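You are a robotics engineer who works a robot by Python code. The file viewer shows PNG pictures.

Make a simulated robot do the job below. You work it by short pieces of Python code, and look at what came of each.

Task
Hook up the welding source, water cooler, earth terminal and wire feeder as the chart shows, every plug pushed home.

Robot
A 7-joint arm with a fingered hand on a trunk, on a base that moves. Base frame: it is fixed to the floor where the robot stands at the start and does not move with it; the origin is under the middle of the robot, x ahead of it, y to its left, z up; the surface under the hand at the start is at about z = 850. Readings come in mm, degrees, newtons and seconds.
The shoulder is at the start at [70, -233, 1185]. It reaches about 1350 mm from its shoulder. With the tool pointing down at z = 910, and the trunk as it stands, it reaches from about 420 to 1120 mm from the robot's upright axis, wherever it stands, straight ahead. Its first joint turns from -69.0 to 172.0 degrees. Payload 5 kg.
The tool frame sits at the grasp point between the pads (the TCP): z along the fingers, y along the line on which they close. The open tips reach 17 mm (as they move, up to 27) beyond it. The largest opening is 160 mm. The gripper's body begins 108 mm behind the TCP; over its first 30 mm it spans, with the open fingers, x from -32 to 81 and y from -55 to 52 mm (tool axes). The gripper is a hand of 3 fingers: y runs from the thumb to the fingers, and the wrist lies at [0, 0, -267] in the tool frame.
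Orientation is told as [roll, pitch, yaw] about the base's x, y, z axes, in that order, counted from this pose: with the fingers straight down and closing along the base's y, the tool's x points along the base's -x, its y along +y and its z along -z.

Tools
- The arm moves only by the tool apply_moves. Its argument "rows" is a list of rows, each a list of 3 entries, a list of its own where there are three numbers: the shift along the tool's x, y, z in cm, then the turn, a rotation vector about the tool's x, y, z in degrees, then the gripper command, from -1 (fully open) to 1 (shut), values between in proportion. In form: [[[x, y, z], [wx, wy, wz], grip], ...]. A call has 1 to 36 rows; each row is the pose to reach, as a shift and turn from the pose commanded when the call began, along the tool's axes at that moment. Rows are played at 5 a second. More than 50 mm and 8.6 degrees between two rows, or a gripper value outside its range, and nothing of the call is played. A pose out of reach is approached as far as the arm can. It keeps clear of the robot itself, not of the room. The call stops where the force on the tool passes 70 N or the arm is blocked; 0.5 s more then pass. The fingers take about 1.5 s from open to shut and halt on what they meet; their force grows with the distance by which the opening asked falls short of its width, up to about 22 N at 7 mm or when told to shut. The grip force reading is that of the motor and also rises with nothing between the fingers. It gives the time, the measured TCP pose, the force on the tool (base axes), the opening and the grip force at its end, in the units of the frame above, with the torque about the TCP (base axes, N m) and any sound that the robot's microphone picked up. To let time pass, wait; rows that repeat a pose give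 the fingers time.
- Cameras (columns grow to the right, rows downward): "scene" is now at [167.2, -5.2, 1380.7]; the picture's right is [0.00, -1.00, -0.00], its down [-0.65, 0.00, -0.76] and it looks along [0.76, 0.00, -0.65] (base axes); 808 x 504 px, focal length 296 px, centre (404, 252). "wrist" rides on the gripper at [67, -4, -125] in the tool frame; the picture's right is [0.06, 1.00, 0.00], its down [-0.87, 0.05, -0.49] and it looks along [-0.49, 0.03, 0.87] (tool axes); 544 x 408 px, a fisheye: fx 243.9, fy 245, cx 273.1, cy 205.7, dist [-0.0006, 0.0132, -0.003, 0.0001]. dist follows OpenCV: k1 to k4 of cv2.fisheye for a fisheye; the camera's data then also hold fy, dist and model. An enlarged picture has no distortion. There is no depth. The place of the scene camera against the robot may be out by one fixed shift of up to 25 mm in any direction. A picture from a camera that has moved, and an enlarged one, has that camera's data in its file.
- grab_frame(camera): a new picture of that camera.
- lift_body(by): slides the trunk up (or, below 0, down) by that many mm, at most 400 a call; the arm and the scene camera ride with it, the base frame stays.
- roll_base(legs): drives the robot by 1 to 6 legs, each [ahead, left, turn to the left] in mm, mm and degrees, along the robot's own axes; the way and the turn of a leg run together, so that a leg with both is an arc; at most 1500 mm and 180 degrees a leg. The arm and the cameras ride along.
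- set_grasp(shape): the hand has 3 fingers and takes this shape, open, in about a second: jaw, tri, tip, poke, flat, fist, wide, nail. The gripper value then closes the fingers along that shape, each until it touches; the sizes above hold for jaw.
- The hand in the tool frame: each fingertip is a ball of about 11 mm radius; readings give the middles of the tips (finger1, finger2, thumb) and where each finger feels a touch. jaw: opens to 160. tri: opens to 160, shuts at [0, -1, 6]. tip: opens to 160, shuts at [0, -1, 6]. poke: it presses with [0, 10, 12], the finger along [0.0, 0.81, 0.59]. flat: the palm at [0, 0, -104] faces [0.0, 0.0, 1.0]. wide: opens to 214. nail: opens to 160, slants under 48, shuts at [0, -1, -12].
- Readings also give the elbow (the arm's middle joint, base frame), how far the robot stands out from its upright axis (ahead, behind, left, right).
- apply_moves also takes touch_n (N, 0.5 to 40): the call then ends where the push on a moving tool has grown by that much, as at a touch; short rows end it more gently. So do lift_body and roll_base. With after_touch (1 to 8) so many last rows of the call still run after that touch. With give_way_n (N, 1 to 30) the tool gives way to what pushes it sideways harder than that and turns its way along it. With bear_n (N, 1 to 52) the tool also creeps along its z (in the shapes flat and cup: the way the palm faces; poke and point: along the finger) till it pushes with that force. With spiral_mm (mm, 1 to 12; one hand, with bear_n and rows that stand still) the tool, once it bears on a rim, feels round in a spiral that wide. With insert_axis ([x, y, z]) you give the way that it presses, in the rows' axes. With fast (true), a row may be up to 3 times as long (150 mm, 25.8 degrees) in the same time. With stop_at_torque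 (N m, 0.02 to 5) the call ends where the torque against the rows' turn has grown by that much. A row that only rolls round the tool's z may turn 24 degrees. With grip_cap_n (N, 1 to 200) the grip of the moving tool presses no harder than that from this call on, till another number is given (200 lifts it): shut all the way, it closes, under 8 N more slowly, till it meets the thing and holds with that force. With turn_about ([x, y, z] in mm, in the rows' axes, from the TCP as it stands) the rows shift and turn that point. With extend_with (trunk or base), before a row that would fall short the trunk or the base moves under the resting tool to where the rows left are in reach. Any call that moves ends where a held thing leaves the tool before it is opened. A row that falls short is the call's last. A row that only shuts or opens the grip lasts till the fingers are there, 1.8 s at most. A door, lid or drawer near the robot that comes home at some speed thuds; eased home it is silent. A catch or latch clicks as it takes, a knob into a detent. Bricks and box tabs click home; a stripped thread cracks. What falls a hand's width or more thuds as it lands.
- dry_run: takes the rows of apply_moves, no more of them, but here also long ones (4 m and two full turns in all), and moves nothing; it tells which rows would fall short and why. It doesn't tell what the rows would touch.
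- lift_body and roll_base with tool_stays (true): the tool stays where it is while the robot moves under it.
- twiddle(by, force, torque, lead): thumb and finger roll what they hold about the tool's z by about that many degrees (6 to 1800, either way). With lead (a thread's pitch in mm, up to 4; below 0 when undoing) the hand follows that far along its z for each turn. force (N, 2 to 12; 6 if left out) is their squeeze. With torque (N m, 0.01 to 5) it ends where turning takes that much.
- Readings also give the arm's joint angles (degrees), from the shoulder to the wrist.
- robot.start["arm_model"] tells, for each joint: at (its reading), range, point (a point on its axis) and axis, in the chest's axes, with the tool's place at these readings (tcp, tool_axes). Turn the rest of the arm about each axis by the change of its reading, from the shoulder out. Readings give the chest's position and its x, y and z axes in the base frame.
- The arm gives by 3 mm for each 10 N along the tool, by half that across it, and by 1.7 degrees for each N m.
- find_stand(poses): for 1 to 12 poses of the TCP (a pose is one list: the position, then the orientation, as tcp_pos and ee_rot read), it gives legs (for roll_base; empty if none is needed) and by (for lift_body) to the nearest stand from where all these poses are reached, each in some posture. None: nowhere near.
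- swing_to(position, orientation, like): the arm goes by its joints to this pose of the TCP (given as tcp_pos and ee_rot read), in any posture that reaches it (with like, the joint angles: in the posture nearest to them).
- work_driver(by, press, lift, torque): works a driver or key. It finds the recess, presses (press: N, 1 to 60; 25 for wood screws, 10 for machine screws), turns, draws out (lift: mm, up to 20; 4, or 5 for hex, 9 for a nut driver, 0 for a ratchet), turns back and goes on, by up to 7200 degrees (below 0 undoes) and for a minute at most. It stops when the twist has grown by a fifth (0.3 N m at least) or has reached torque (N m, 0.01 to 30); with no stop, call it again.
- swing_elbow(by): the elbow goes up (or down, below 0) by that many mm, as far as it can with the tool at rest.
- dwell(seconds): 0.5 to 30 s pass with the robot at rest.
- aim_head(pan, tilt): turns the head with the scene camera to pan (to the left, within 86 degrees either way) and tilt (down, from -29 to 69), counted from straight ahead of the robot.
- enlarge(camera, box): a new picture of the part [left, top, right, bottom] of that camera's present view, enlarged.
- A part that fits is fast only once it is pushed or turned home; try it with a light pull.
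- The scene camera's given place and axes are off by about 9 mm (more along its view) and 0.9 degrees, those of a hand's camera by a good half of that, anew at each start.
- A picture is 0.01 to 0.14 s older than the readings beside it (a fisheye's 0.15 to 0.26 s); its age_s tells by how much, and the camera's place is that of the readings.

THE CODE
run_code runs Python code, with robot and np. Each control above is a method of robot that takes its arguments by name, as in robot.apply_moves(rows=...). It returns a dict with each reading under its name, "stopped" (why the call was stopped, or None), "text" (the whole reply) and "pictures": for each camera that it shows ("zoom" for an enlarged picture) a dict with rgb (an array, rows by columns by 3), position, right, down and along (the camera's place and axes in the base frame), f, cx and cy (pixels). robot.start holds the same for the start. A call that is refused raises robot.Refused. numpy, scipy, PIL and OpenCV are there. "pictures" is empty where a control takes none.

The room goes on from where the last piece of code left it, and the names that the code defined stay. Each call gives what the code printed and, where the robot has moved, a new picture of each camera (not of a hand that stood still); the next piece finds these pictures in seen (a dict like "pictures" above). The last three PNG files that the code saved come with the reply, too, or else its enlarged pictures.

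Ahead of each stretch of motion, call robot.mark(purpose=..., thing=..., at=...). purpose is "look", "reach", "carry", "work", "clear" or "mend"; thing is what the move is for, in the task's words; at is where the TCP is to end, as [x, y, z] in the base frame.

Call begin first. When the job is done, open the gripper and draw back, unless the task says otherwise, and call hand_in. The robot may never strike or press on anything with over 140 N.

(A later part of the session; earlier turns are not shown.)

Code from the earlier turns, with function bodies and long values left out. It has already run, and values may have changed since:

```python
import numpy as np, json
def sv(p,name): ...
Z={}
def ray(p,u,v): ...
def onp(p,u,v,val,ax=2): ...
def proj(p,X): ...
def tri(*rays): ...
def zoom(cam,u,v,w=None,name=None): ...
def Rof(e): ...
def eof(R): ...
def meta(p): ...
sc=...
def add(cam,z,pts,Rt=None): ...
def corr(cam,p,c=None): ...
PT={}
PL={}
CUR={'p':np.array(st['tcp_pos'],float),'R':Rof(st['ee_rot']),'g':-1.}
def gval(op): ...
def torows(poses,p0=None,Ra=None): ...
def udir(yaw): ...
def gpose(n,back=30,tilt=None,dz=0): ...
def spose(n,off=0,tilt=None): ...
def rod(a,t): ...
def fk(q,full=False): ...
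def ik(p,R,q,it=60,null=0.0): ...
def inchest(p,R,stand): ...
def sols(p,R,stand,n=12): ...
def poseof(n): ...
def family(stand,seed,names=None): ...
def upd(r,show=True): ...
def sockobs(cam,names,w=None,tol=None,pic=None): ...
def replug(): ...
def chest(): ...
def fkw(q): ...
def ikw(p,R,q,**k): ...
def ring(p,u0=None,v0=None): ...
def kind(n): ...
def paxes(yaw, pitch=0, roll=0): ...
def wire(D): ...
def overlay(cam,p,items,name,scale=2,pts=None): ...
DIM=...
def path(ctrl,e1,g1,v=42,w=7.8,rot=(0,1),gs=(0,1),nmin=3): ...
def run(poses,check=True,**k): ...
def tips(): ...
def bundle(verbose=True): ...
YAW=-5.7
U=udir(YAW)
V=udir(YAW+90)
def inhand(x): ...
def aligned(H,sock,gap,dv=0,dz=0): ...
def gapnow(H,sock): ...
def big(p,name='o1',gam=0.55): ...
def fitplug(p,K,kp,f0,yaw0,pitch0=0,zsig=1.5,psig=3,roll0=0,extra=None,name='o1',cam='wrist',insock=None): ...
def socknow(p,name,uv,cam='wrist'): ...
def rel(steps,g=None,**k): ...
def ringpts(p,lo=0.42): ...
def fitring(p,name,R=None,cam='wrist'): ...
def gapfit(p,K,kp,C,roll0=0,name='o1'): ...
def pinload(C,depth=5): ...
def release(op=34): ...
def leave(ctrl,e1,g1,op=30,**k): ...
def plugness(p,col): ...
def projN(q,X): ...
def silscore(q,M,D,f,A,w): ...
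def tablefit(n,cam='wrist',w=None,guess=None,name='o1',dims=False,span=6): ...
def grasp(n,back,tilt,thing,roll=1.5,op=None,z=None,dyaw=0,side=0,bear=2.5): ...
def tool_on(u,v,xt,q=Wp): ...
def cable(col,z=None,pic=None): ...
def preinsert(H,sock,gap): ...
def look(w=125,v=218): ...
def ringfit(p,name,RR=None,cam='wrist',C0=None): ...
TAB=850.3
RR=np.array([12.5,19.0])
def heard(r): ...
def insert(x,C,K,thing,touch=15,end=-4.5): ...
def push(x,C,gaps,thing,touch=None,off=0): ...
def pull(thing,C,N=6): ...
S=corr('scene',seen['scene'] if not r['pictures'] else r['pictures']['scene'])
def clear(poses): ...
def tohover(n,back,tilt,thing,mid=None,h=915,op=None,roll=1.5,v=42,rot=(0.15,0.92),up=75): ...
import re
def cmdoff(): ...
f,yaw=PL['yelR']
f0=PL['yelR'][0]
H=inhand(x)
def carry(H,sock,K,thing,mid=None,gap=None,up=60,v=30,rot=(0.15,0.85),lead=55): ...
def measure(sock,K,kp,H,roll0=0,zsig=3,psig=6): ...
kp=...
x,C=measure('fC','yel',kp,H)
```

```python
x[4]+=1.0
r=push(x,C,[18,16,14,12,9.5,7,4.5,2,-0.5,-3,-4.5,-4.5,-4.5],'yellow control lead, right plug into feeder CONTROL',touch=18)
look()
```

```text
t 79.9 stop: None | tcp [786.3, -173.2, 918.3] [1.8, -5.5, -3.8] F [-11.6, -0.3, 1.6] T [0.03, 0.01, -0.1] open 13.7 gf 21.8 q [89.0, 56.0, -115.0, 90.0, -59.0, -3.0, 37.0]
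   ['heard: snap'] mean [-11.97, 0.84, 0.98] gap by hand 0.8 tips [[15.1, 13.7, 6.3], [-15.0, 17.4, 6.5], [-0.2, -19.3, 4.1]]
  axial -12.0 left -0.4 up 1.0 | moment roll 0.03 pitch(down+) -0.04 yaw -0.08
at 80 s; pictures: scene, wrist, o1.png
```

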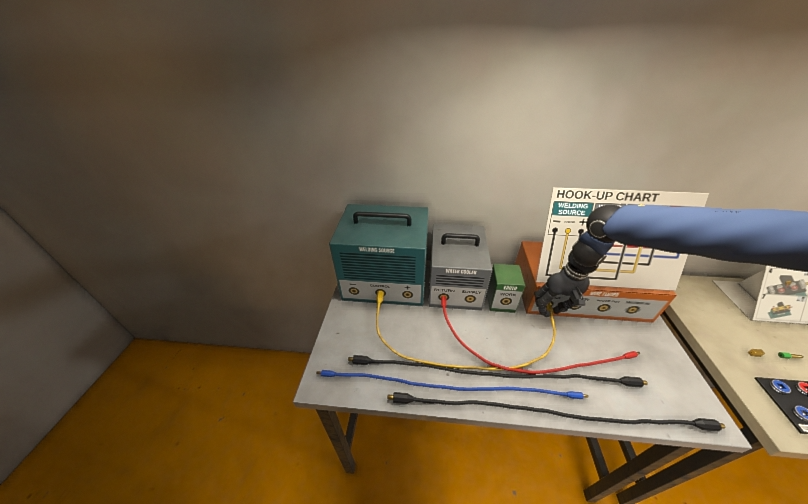

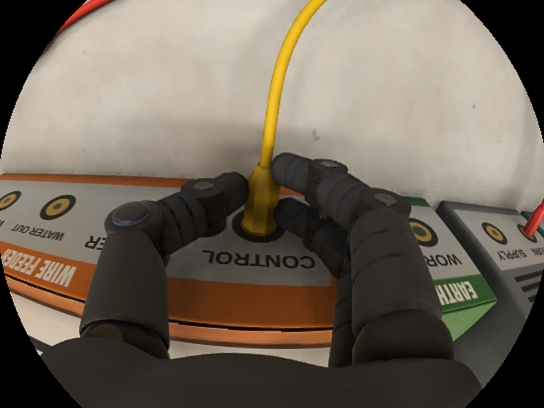

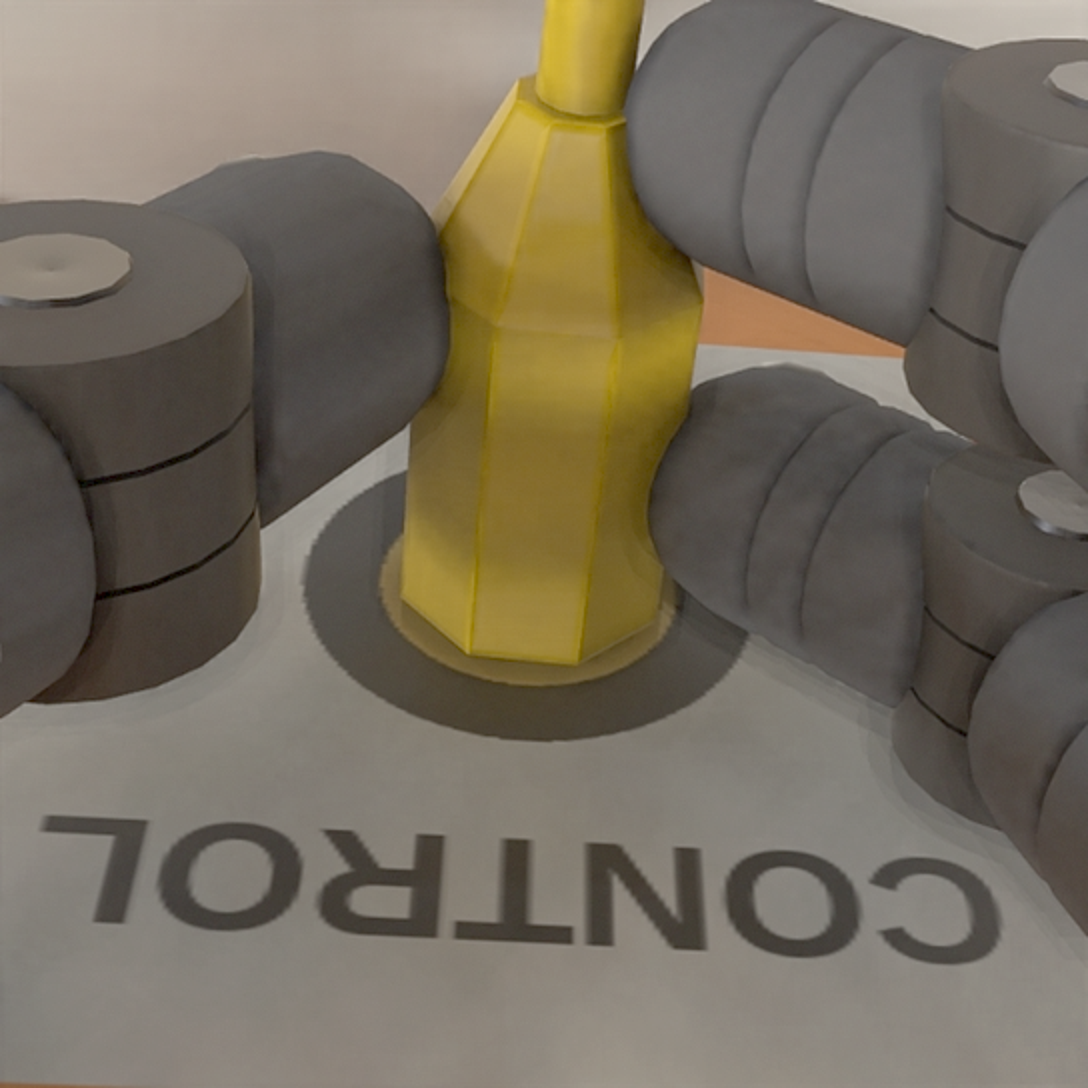

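```python
C=ringfit(Z['w1'],'fC',RR,C0=C)
kp={(0,3):(403,597),(0,2):(471,656),(0,1):(579,665),(0,0):(657,619),(1,2):(498,325),(1,1):(619,337),(1,0):(703,300),(2,2):(552,124),(2,1):(607,128)}
gapfit(Z['w1'],'yel',kp,C,3,name=None)
r=pull('yellow control lead, right plug',C)
look()
S=corr('scene',r['pictures']['scene'])
def scenefind(n,face,rear,S,name='o2'):
    a=onp(S,*face,TAB+DIM[kind(n)]['r']); b=onp(S,*rear,TAB+DIM[kind(n)]['r'])
    tablefit(n,'scene',guess=(a,np.degrees(np.arctan2(*(a-b)[[1,0]]))),span=10,name=name)
    f,yaw=PL[n]; print('room to the fronts',(PT['fO']-(f-28*udir(yaw)))@U)
scenefind('redR',(636,353.5),(623,356.5),S)
zoom('scene',500,365,260,'s1')
```

```text
fC ring [ 814.1 -176.4  910.3] radii [12.5, 19.0] n 55 56 vs map (ahead,left,up) [-0.  -1.1 -0.2]
gap 1.0 yaw -6.3 pitch -0.9 roll 1.6 cost 1.0
t 80.9 stop: None | tcp [785.8, -173.2, 918.7] [1.8, -5.9, -3.7] F [3.9, -0.9, -2.1] T [0.01, -0.04, -0.07] open 13.8 gf 22.7 q [89.0, 57.0, -115.0, 90.0, -59.0, -3.0, 37.0]
  tips [[15.1, 13.7, 6.3], [-15.0, 17.4, 6.5], [-0.2, -19.3, 4.1]] touch [[11.5, 7.1, 6.0], [-14.5, 9.7, 7.2], [0.2, -10.9, 5.1]] mean [3.12, -0.62, -1.64] []
  axial 3.2 left -0.3 up -1.6 | moment roll 0.02 pitch(down+) -0.07 yaw -0.06
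Traceback (most recent call last):
  File "code56", line 6, in <module>
    S=corr('scene',r['pictures']['scene'])
                   ~~~~~~~~~~~~~^^^^^^^^^
KeyError: 'scene'
at 81 s; pictures: scene, wrist, o1.png
```

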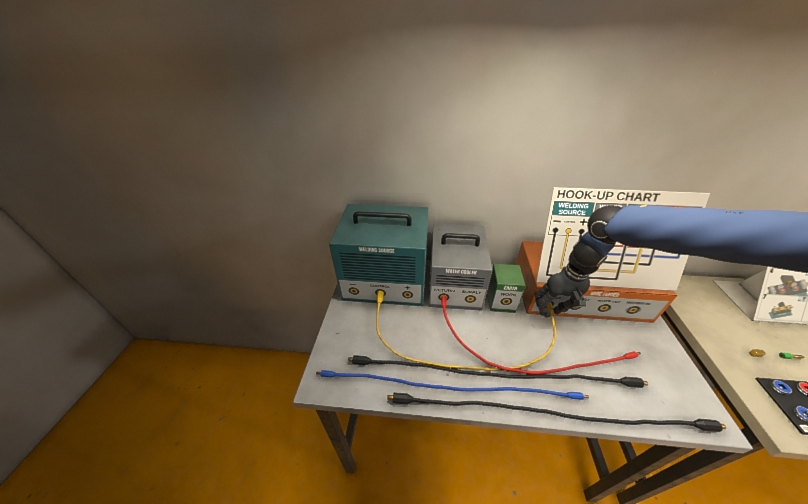

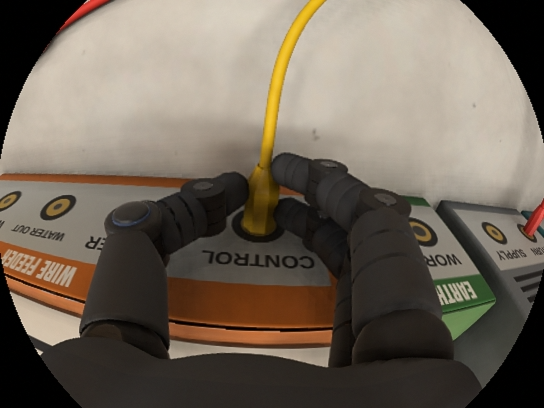

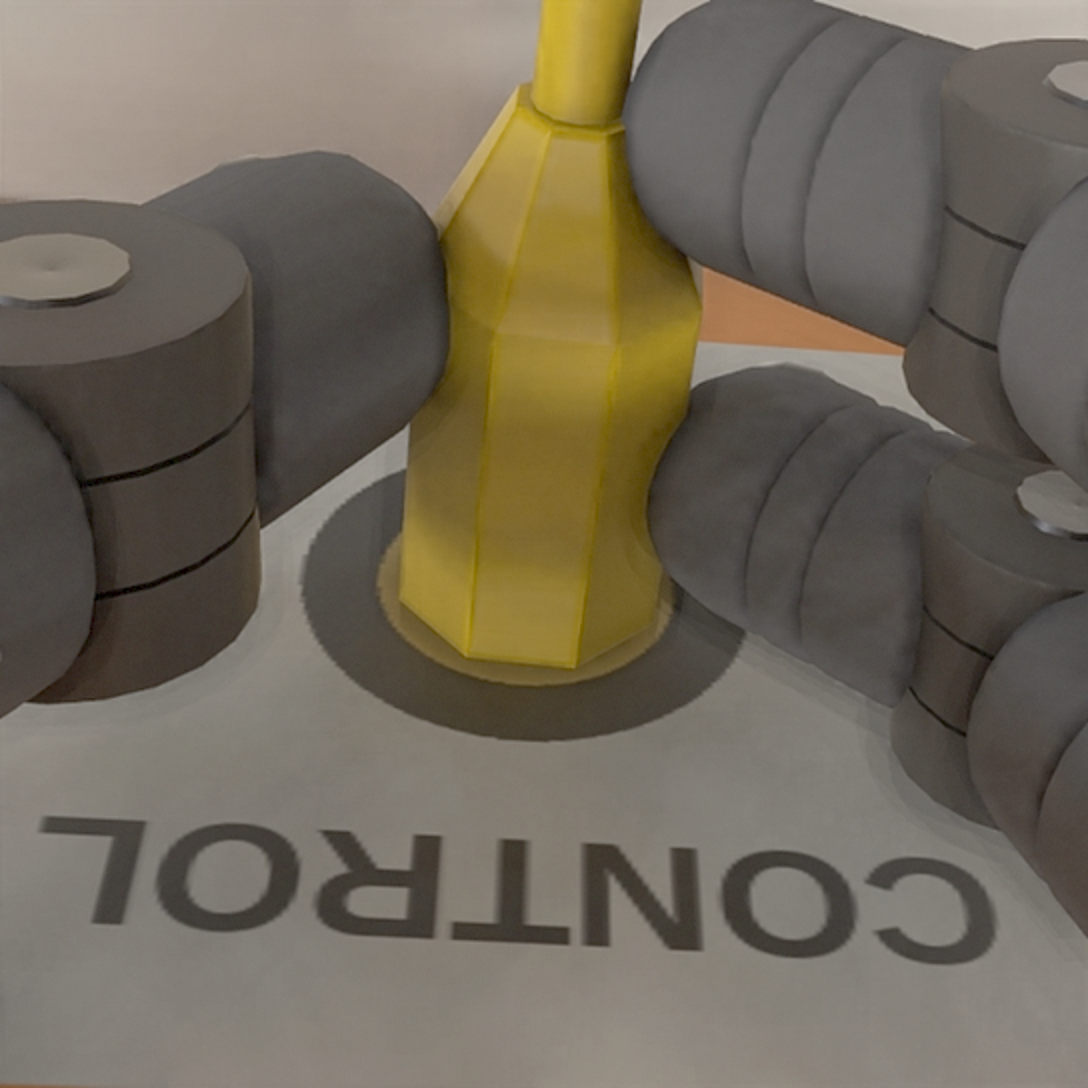

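```python
def scenefind(n,face,rear,name='o2'):
    S=corr('scene',robot.grab_frame(camera='scene')['pictures']['scene'])
    a=onp(S,*face,TAB+DIM[kind(n)]['r']); b=onp(S,*rear,TAB+DIM[kind(n)]['r'])
    tablefit(n,'scene',guess=(a,np.degrees(np.arctan2(*(a-b)[[1,0]]))),span=10,name=name)
    f,yaw=PL[n]; print('room to the fronts',(PT['fO']-(f-28*udir(yaw)))@U)
scenefind('redR',(636,354.5),(623,357.5))
zoom('scene',490,365,240,'s1')
```

```text
redR scene face [ 661.2 -404.   858.3] yaw -76.6 moved [1.5 0.  0. ] score 0.61
room to the fronts 138.74669403739819
at 81 s; pictures: o2.png, s1.png
```

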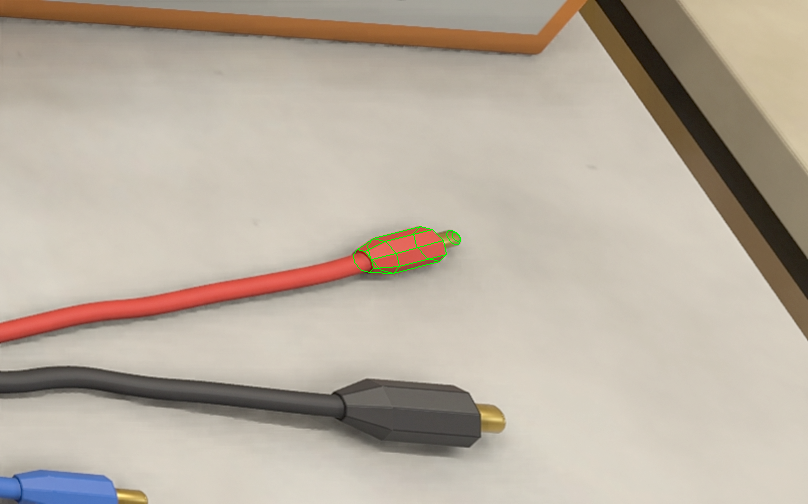

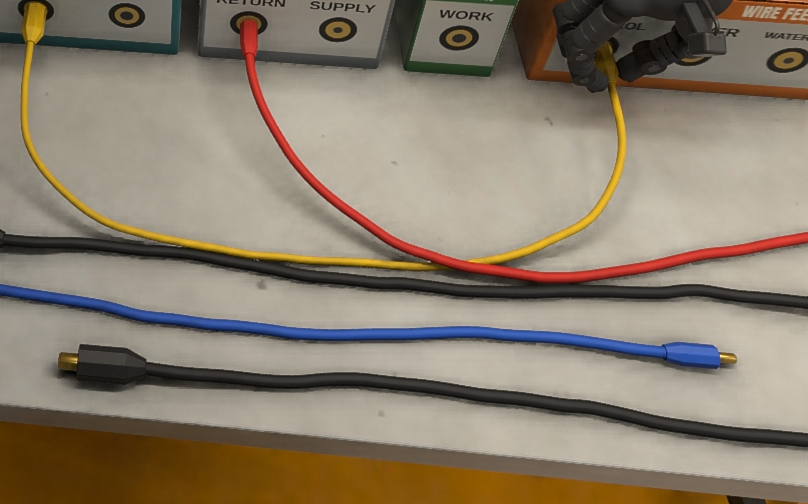

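```python
for nm,a,b in [('top left',(132,33),(93,26)),('bottom left',(103,455),(19,431)),('bottom right',(644,476),(613,467))]:
    X,e=tri(ray(corr('scene',Z['chart']),*a),ray(corr('scene',Z['chart2']),*b)); print(nm,X,e,'behind the fronts',round((X-PT['fC'])@U,1))
CMP=0.40
def leave(ctrl,e1,g1,op=30,**k):
    off=-cmdoff()
    p0=CUR['p'].copy(); Ra=CUR['R'].copy(); g0=CUR['g']; CUR['g']=gval(op)
    P=path(ctrl,e1,g1,**k); CUR['g']=g0
    P=[(p0,Ra,gval(op))]*3+P
    return [(p+off,R,g) for p,R,g in P]
r=tohover('redR',29,3.5,'red water hose, right plug',roll=2,up=55)
if r: tablefit('redR',dims=True)
```

```text
top left [ 947.5 -135.  1272.3] [0.1, 0.1] behind the fronts 128.6
bottom left [ 837.  -124.5  993.5] [0.2, 0.2] behind the fronts 17.7
bottom right [ 796.9 -544.   992.9] [0.0, 0.0] behind the fronts 19.4
17 clear 42.7 z [917, 917, 917, 924, 939, 952, 958, 961, 963, 964, 964, 963, 960, 955, 943, 922, 913]
t 84.8 stop: None | tcp [656.0, -375.9, 916.2] [1.7, -3.3, -76.2] F [-1.1, -0.3, 0.0] T [0.02, 0.01, -0.01] open 29.9 gf 0.1 q [87.0, 74.0, -113.0, 91.0, -63.0, -5.0, 94.0]
dims 8.404978923465679 40.51081270496827
redR wrist face [ 662.9 -403.7  858.3] yaw -76.5 moved [1.7 0.3 0. ] score 0.85
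at 85 s; pictures: scene, wrist, o1.png
```

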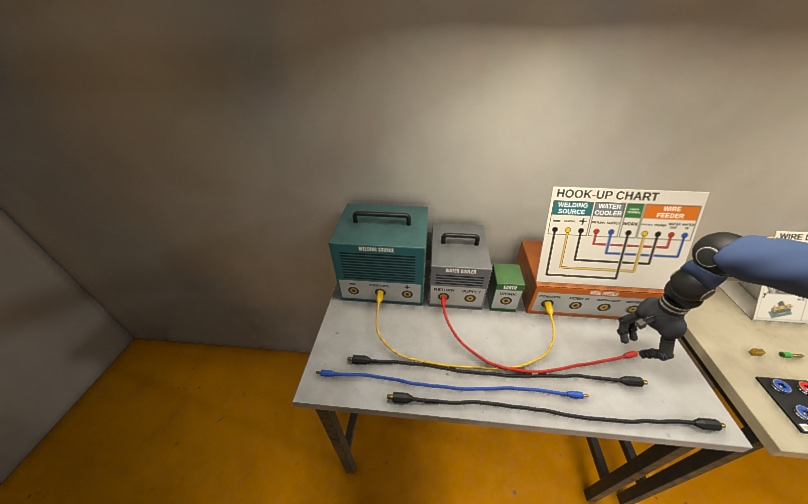

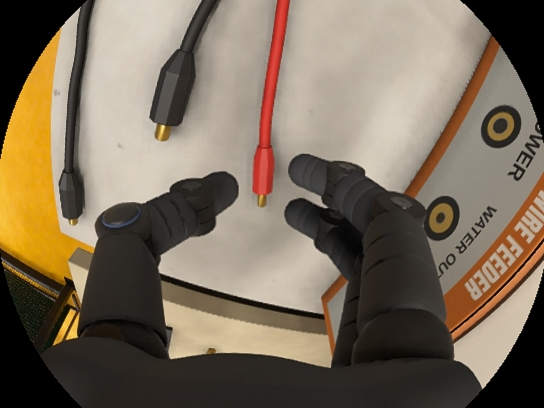

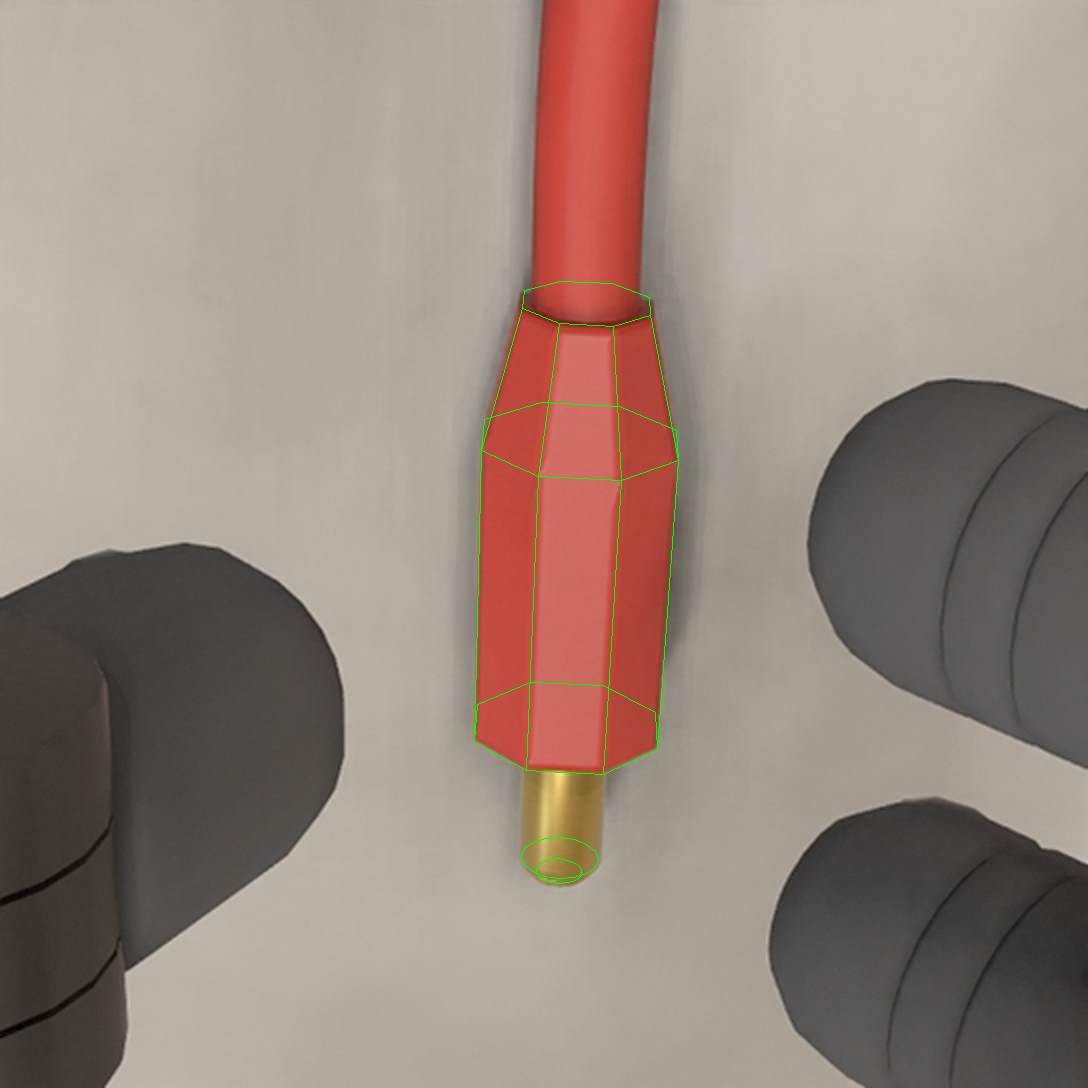

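```python
DIM['red']=dict(r=8.3,L=40,Lp=28,rc=5.5,pin=16,rp=4)
r=grasp('redR',29.5,3,'red water hose, right plug',roll=2,bear=3)
look(110,200)
```

```text
t 86.3 stop: None | tcp [655.9, -375.5, 870.8] [2.0, -3.3, -76.8] F [0.5, 0.0, -0.7] T [-0.01, 0.02, 0.01] open 25.6 gf 0.0 q [83.0, 72.0, -113.0, 89.0, -58.0, -5.0, 94.0]
  before shut: F [0.5, 0.0, -0.7] touch None
t 88.3 stop: None | tcp [656.2, -376.8, 868.7] [2.2, -3.2, -76.8] F [0.2, 1.2, 2.8] T [-0.03, -0.04, -0.02] open 10.5 gf 22.0 q [83.0, 72.0, -113.0, 89.0, -58.0, -6.0, 94.0]
  tips [[14.6, 12.3, 6.6], [-15.1, 13.2, 5.9], [0.3, -17.0, 4.2]] touch [[13.2, 4.7, 7.4], [-13.9, 7.0, 8.6], [-0.3, -8.7, 6.4]]
at 88 s; pictures: scene, wrist, o1.png
```

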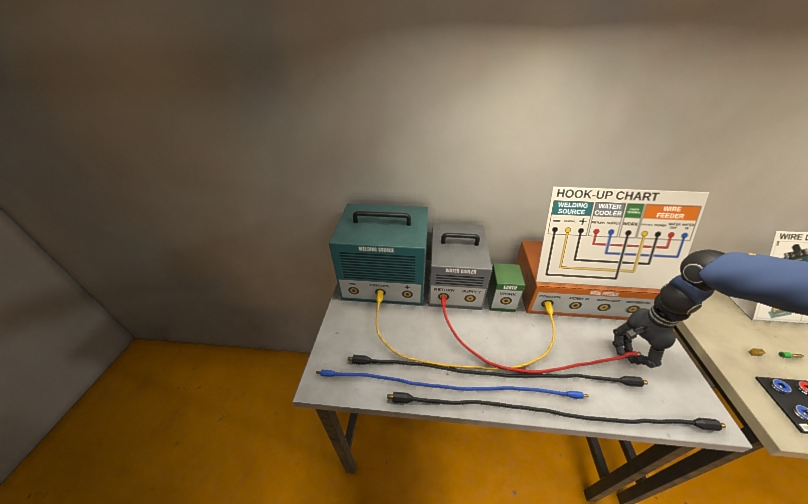

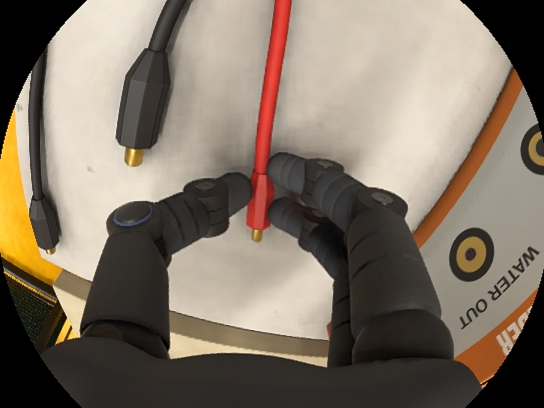

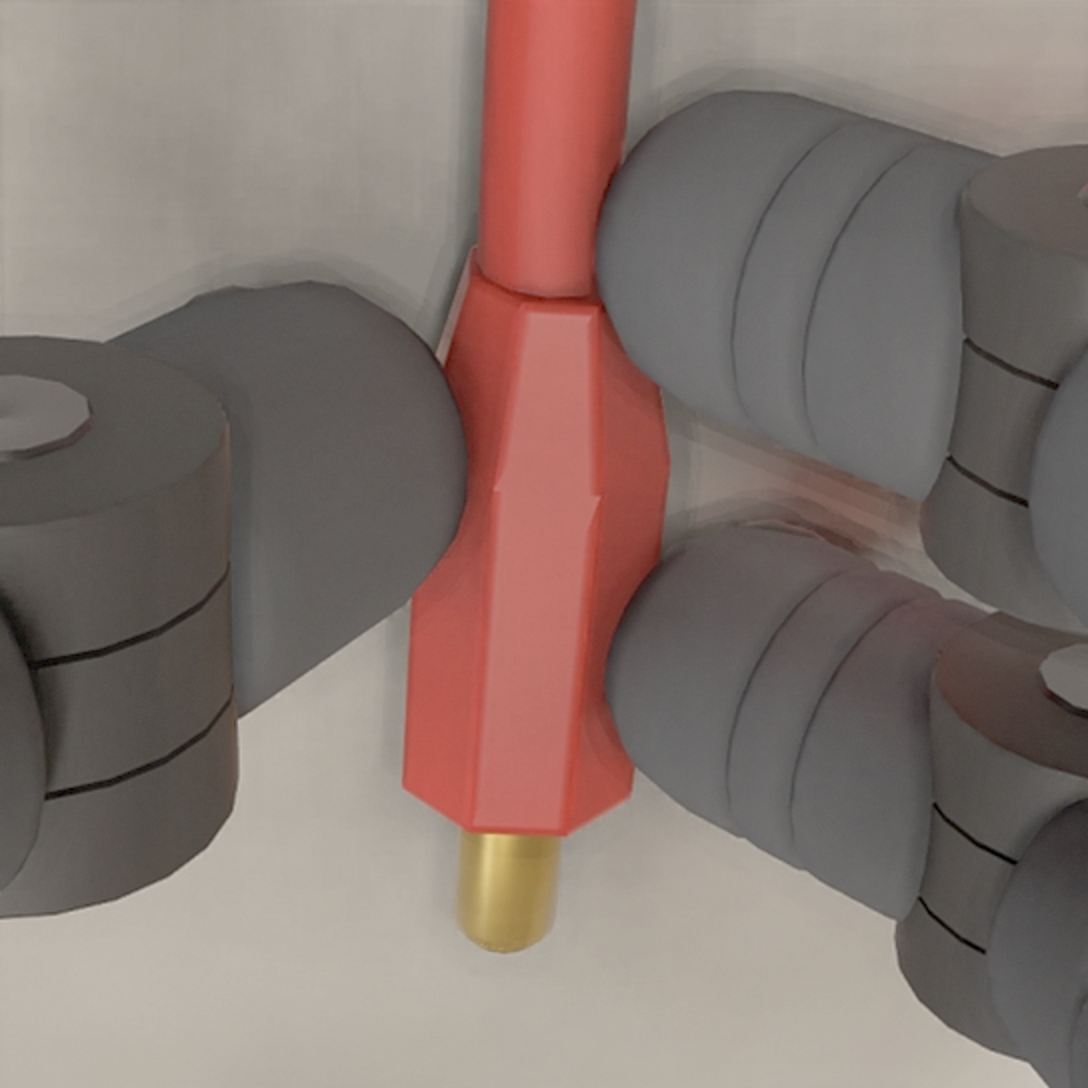

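```python
kp={(0,3):(403,786),(0,2):(472,831),(0,1):(567,835),(0,0):(630,796),(1,2):(497,489),(1,1):(599,496),(1,0):(670,461),(2,2):(524,303),(2,1):(598,307)}
f0=PL['redR'][0].copy(); f0[2]=TAB+8.3
x=fitplug(Z['w1'],'red',kp,f0,PL['redR'][1],zsig=50,psig=50,name=None)
x=fitplug(Z['w1'],'red',kp,f0,PL['redR'][1],zsig=1,psig=1,name=None); H=inhand(x); print(H[0],H[1]*57.3)
r=carry(H,'fO','red','red water hose, right plug to feeder WATER OUT',up=50,rot=(0.1,0.8))
```

```text
fit face [ 661.8 -402.9  857.7] yaw,pitch,roll [-78.9   0.5  -2.1] cost 0.8
fit face [ 661.7 -402.4  858.3] yaw,pitch,roll [-78.8   0.1  -2.1] cost 1.0
[-25.5  -1.   11.8] [-57.2  -2.2   3. ]
13 clear 20.6 ee [ 2.2 -3.2 -3.7] path [[656, -377, 875], [662, -372, 898], [672, -365, 910], [683, -359, 917], [698, -353, 921], [719, -349, 922], [745, -349, 921]]
t 91.4 stop: None | tcp [745.3, -348.5, 920.3] [1.9, -3.0, -3.7] F [-0.3, 0.5, -0.8] T [0.01, 0.02, -0.03] open 10.1 gf 22.1 q [92.0, 65.0, -118.0, 81.0, -60.0, 5.0, 21.0]
  tips [[14.6, 12.3, 6.6], [-15.1, 13.2, 5.9], [0.3, -17.0, 4.2]] touch [[11.6, 6.5, 9.2], [-14.4, 6.6, 9.6], [0.7, -8.7, 7.4]] [] cmd-read [-0.5  0.5  0.5]
at 91 s; pictures: scene, wrist, o1.png
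```

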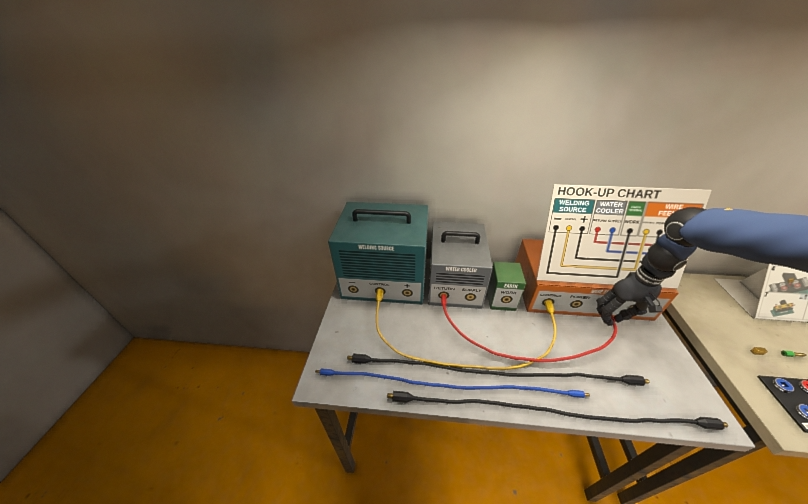

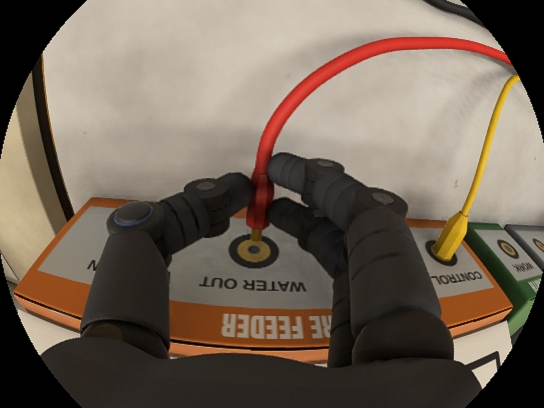

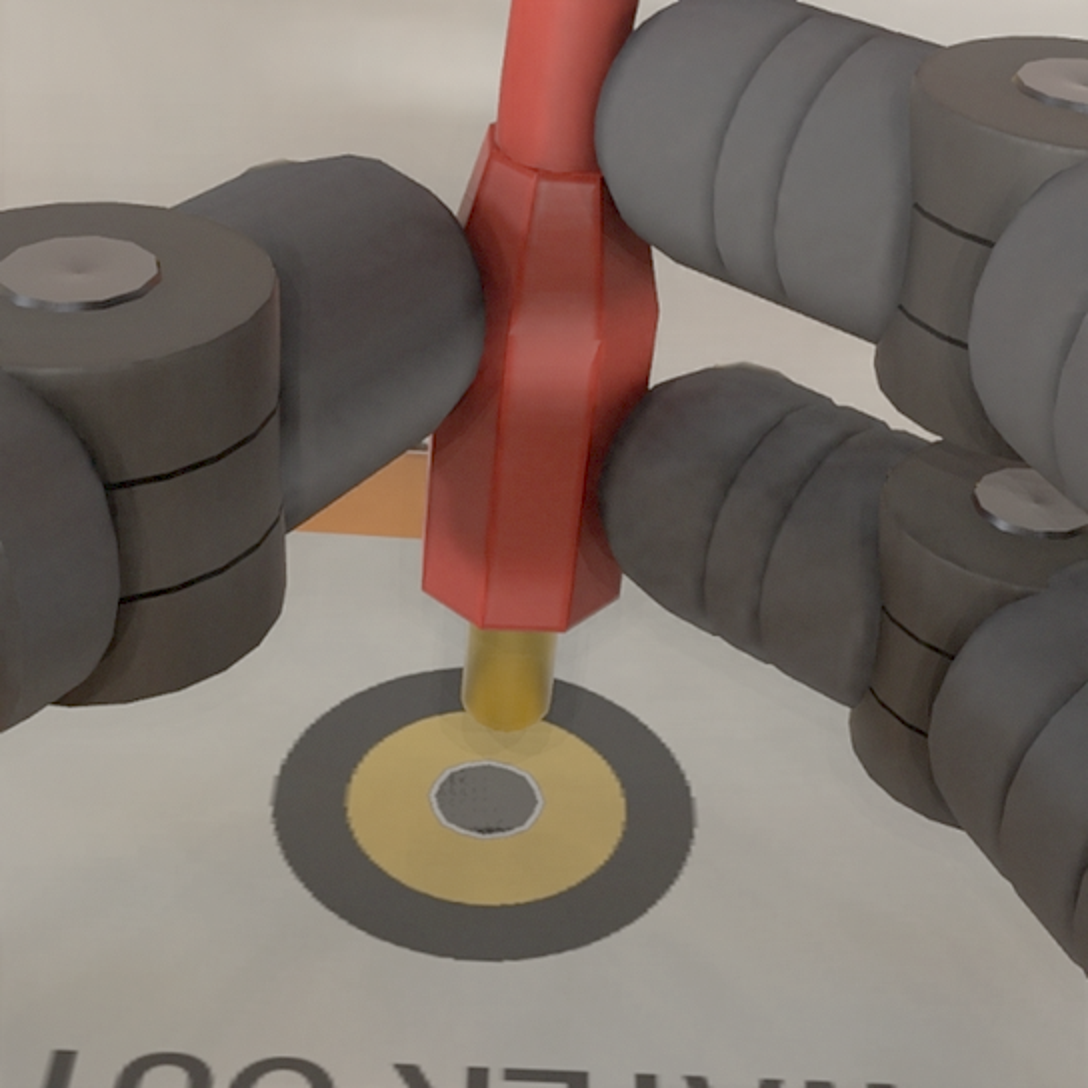

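```python
kp={(0,3):(422,589),(0,2):(483,630),(0,1):(565,632),(0,0):(620,595),(1,2):(511,336),(1,1):(601,340),(1,0):(659,309),(2,2):(536,173),(2,1):(599,177),'tip':(506,731)}
x,C=measure('fO','red',kp,H)
```

```text
fO ring [ 797.2 -355.3  910.9] radii [12.5, 19.0] n 81 83 vs map (ahead,left,up) [ 0.9 -1.2  0.4]
fit face [ 772.6 -351.4  908.6] yaw,pitch,roll [-6.8 -1.4 -4.2] cost 0.7
in hand [-26.8  -1.6  13. ] [-57.   -3.2   4.3] was [-25.5  -1.   11.8] [-57.2  -2.2   3. ]
tip to socket: ahead 8.9 left -1.1 up 2.6
at 91 s; pictures: o1.png
```

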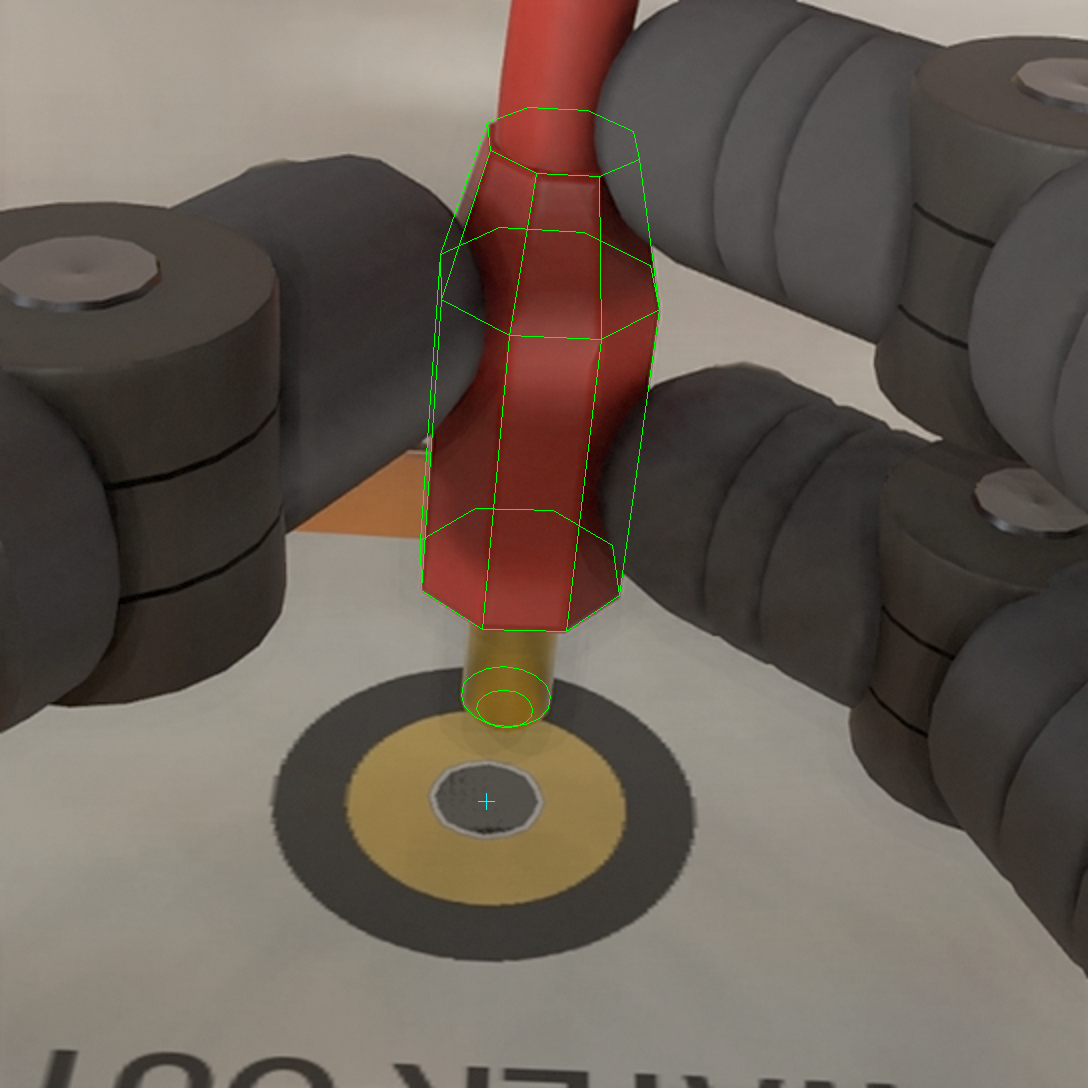

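```python
x[2]+=0.4; x[:3]-=0.3*U; x[4]+=0.3
r=push(x,C,[22,20,18,16,13.5,11,8.5,6,3.5,1,-1.5,-4,-4.5,-4.5,-4.5],'red water hose, right plug into feeder WATER OUT',touch=18)
look()
```

```text
t 92.9 stop: stopped in row 6: the held thing left the tool; the commanded pose is now the measured one | tcp [754.8, -350.8, 921.6] [2.1, -4.2, -2.3] F [0.1, -0.1, 0.1] T [0.01, 0.01, 0.0] open 4.4 gf 10.4 q [92.0, 65.0, -118.0, 81.0, -59.0, 5.0, 20.0]
   [] mean None gap by hand 15.2 tips [[15.1, 6.5, 3.2], [-14.6, 7.6, 3.0], [-0.2, -9.8, 1.8]]
  axial 0.1 left -0.1 up 0.1 | moment roll 0.01 pitch(down+) 0.02 yaw 0.00
at 93 s; pictures: scene, wrist, o1.png
```

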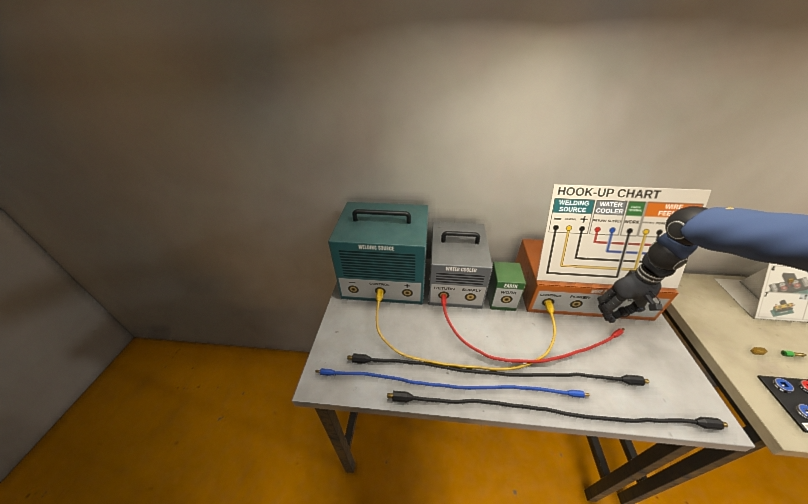

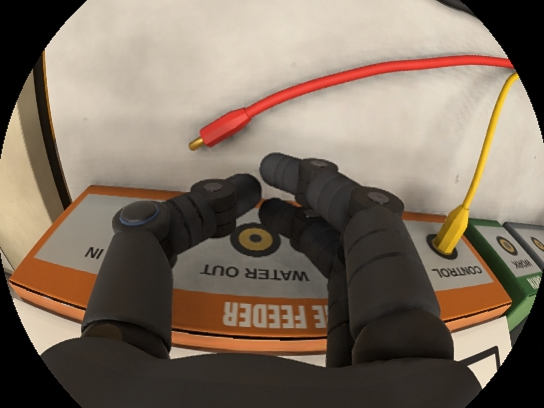

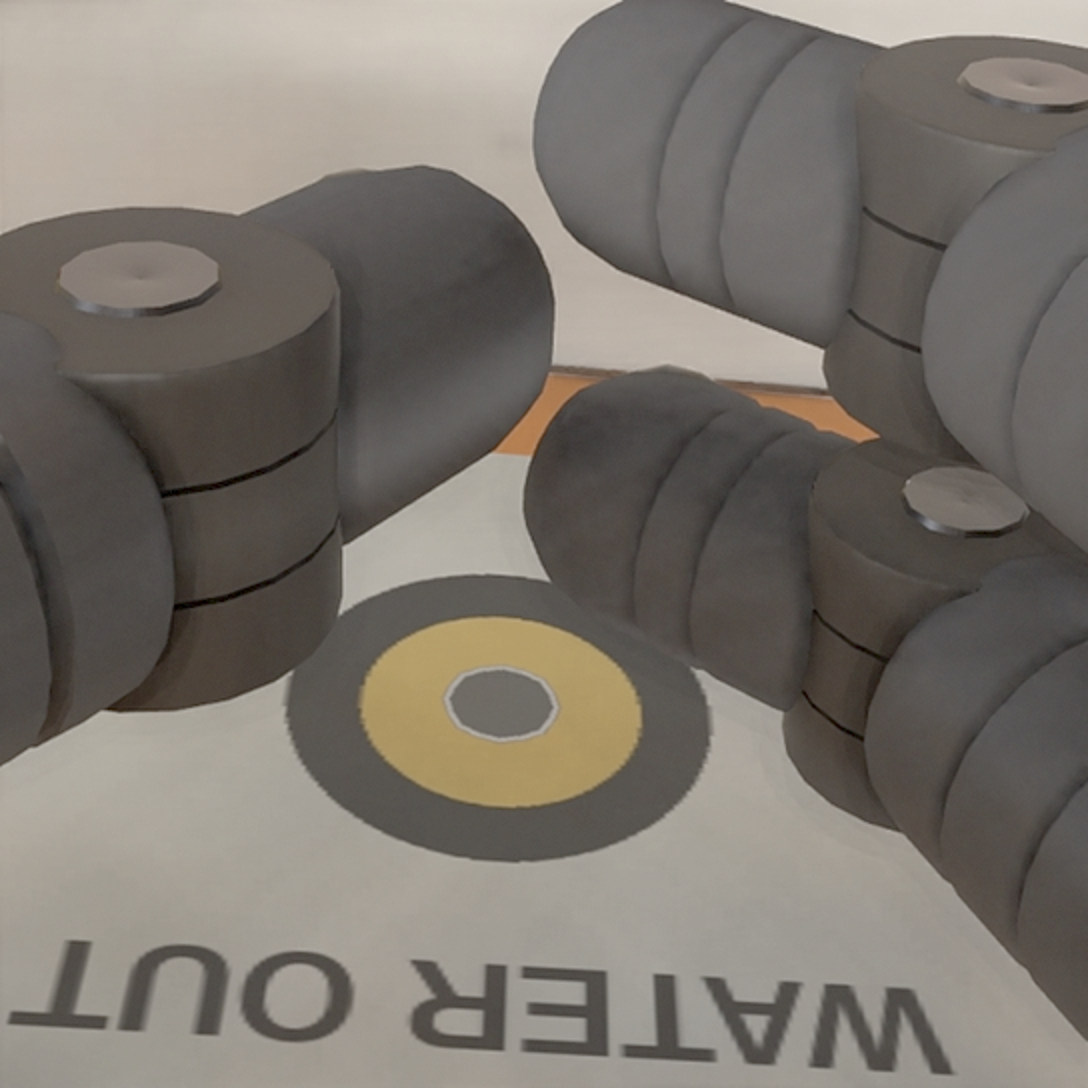

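```python
Wq=corr('wrist',robot.grab_frame(camera='wrist')['pictures']['wrist'])
a=onp(Wq,204,139,858.6); b=onp(Wq,249,113,858.6)
tablefit('redR',guess=(a,np.degrees(np.arctan2(*(a-b)[[1,0]]))),span=8)
f,yaw=PL['redR']; pg=f-30.5*udir(yaw); pg[2]=869
print('room',(PT['fO']-pg)@U,'clear',clear([(pg,Rof([2.5,-1,yaw]),0)]))
```

```text
redR wrist face [ 737.3 -396.8  858.6] yaw -61.1 moved [-0.5  1.5  0. ] score 0.75
room 71.88903820985043 clear 3.1
at 93 s; pictures: o1.png
```

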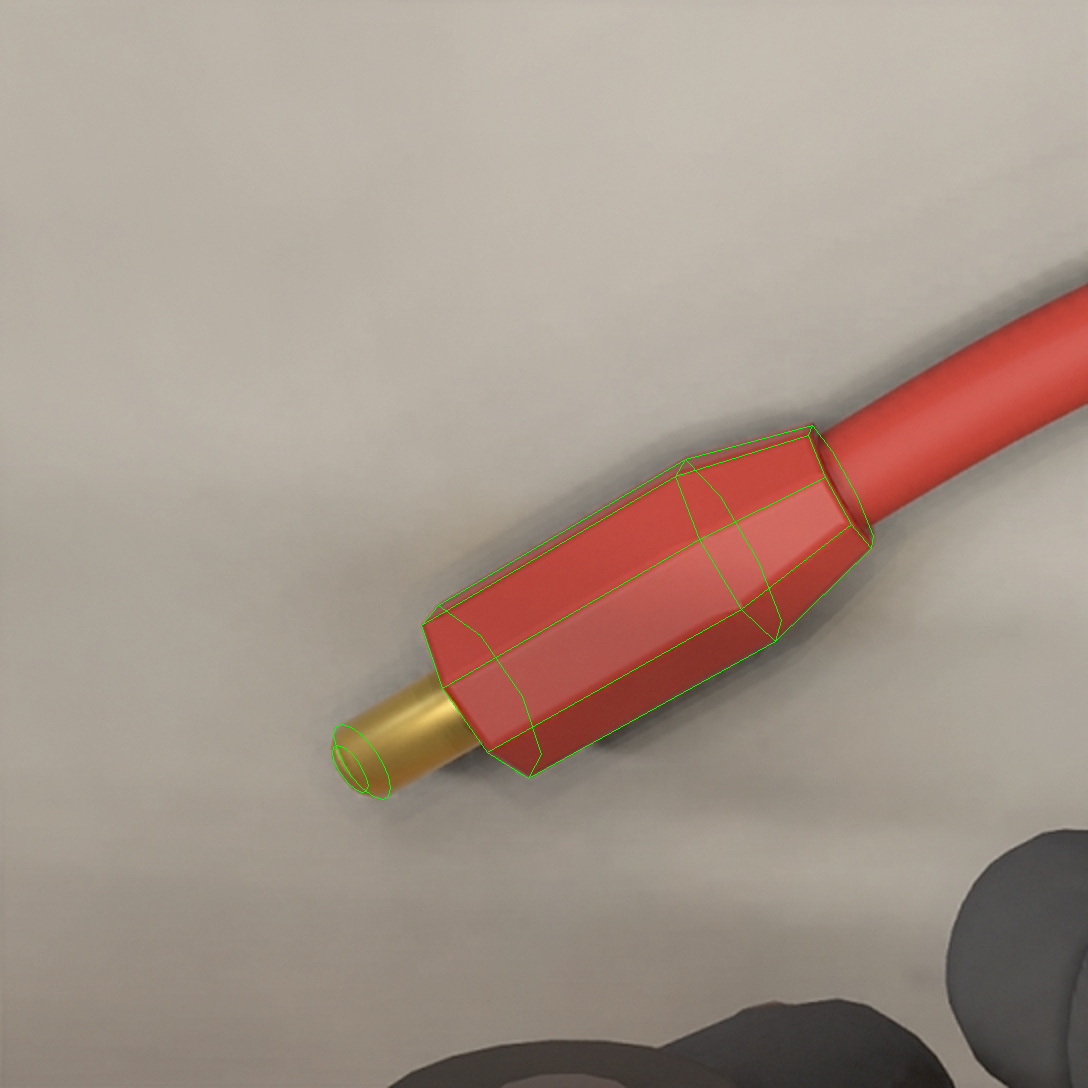

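```python
pg=f-30.5*udir(yaw)+0.7*udir(yaw+90); pg[2]=871
P=path([CUR['p']-42*U+[0,0,0],pg+[-6,0,45],pg+[0,0,22],pg],[2.5,-1,yaw+2],gval(25),v=18,rot=(0.12,0.75),gs=(0,0.4))
print(len(P),[clear([p]) for p in P])
robot.mark(purpose='mend',thing='red water hose, right plug: pick it up again',at=pg.tolist())
r=run(P); print(r['fingertips'],r.get('touch'))
tablefit('redR',span=3)
f,yaw=PL['redR']; print('face ahead',(f-CUR['p'])@udir(yaw),'side',(f-20*udir(yaw)-CUR['p'])@udir(yaw+90))
```

```text
12 [np.float64(14.1), np.float64(25.4), np.float64(29.4), np.float64(27.3), np.float64(24.1), np.float64(20.2), np.float64(15.7), np.float64(11.2), np.float64(7.0), np.float64(3.9), np.float64(3.0), np.float64(3.0)]
t 95.7 stop: None | tcp [722.8, -370.5, 871.2] [2.4, -1.0, -59.2] F [0.3, 0.0, -0.7] T [0.02, 0.03, 0.0] open 25.0 gf 0.1 q [84.0, 66.0, -113.0, 80.0, -59.0, 2.0, 74.0]
[[14.9, 22.5, 7.0], [-14.6, 23.6, 5.9], [0.7, -23.6, 5.0]] None
redR wrist face [ 737.3 -396.2  858.6] yaw -61.2 moved [0.  0.6 0. ] score 0.83
face ahead 29.51853236763567 side 0.28460866090504466
at 96 s; pictures: scene, wrist, o1.png
```

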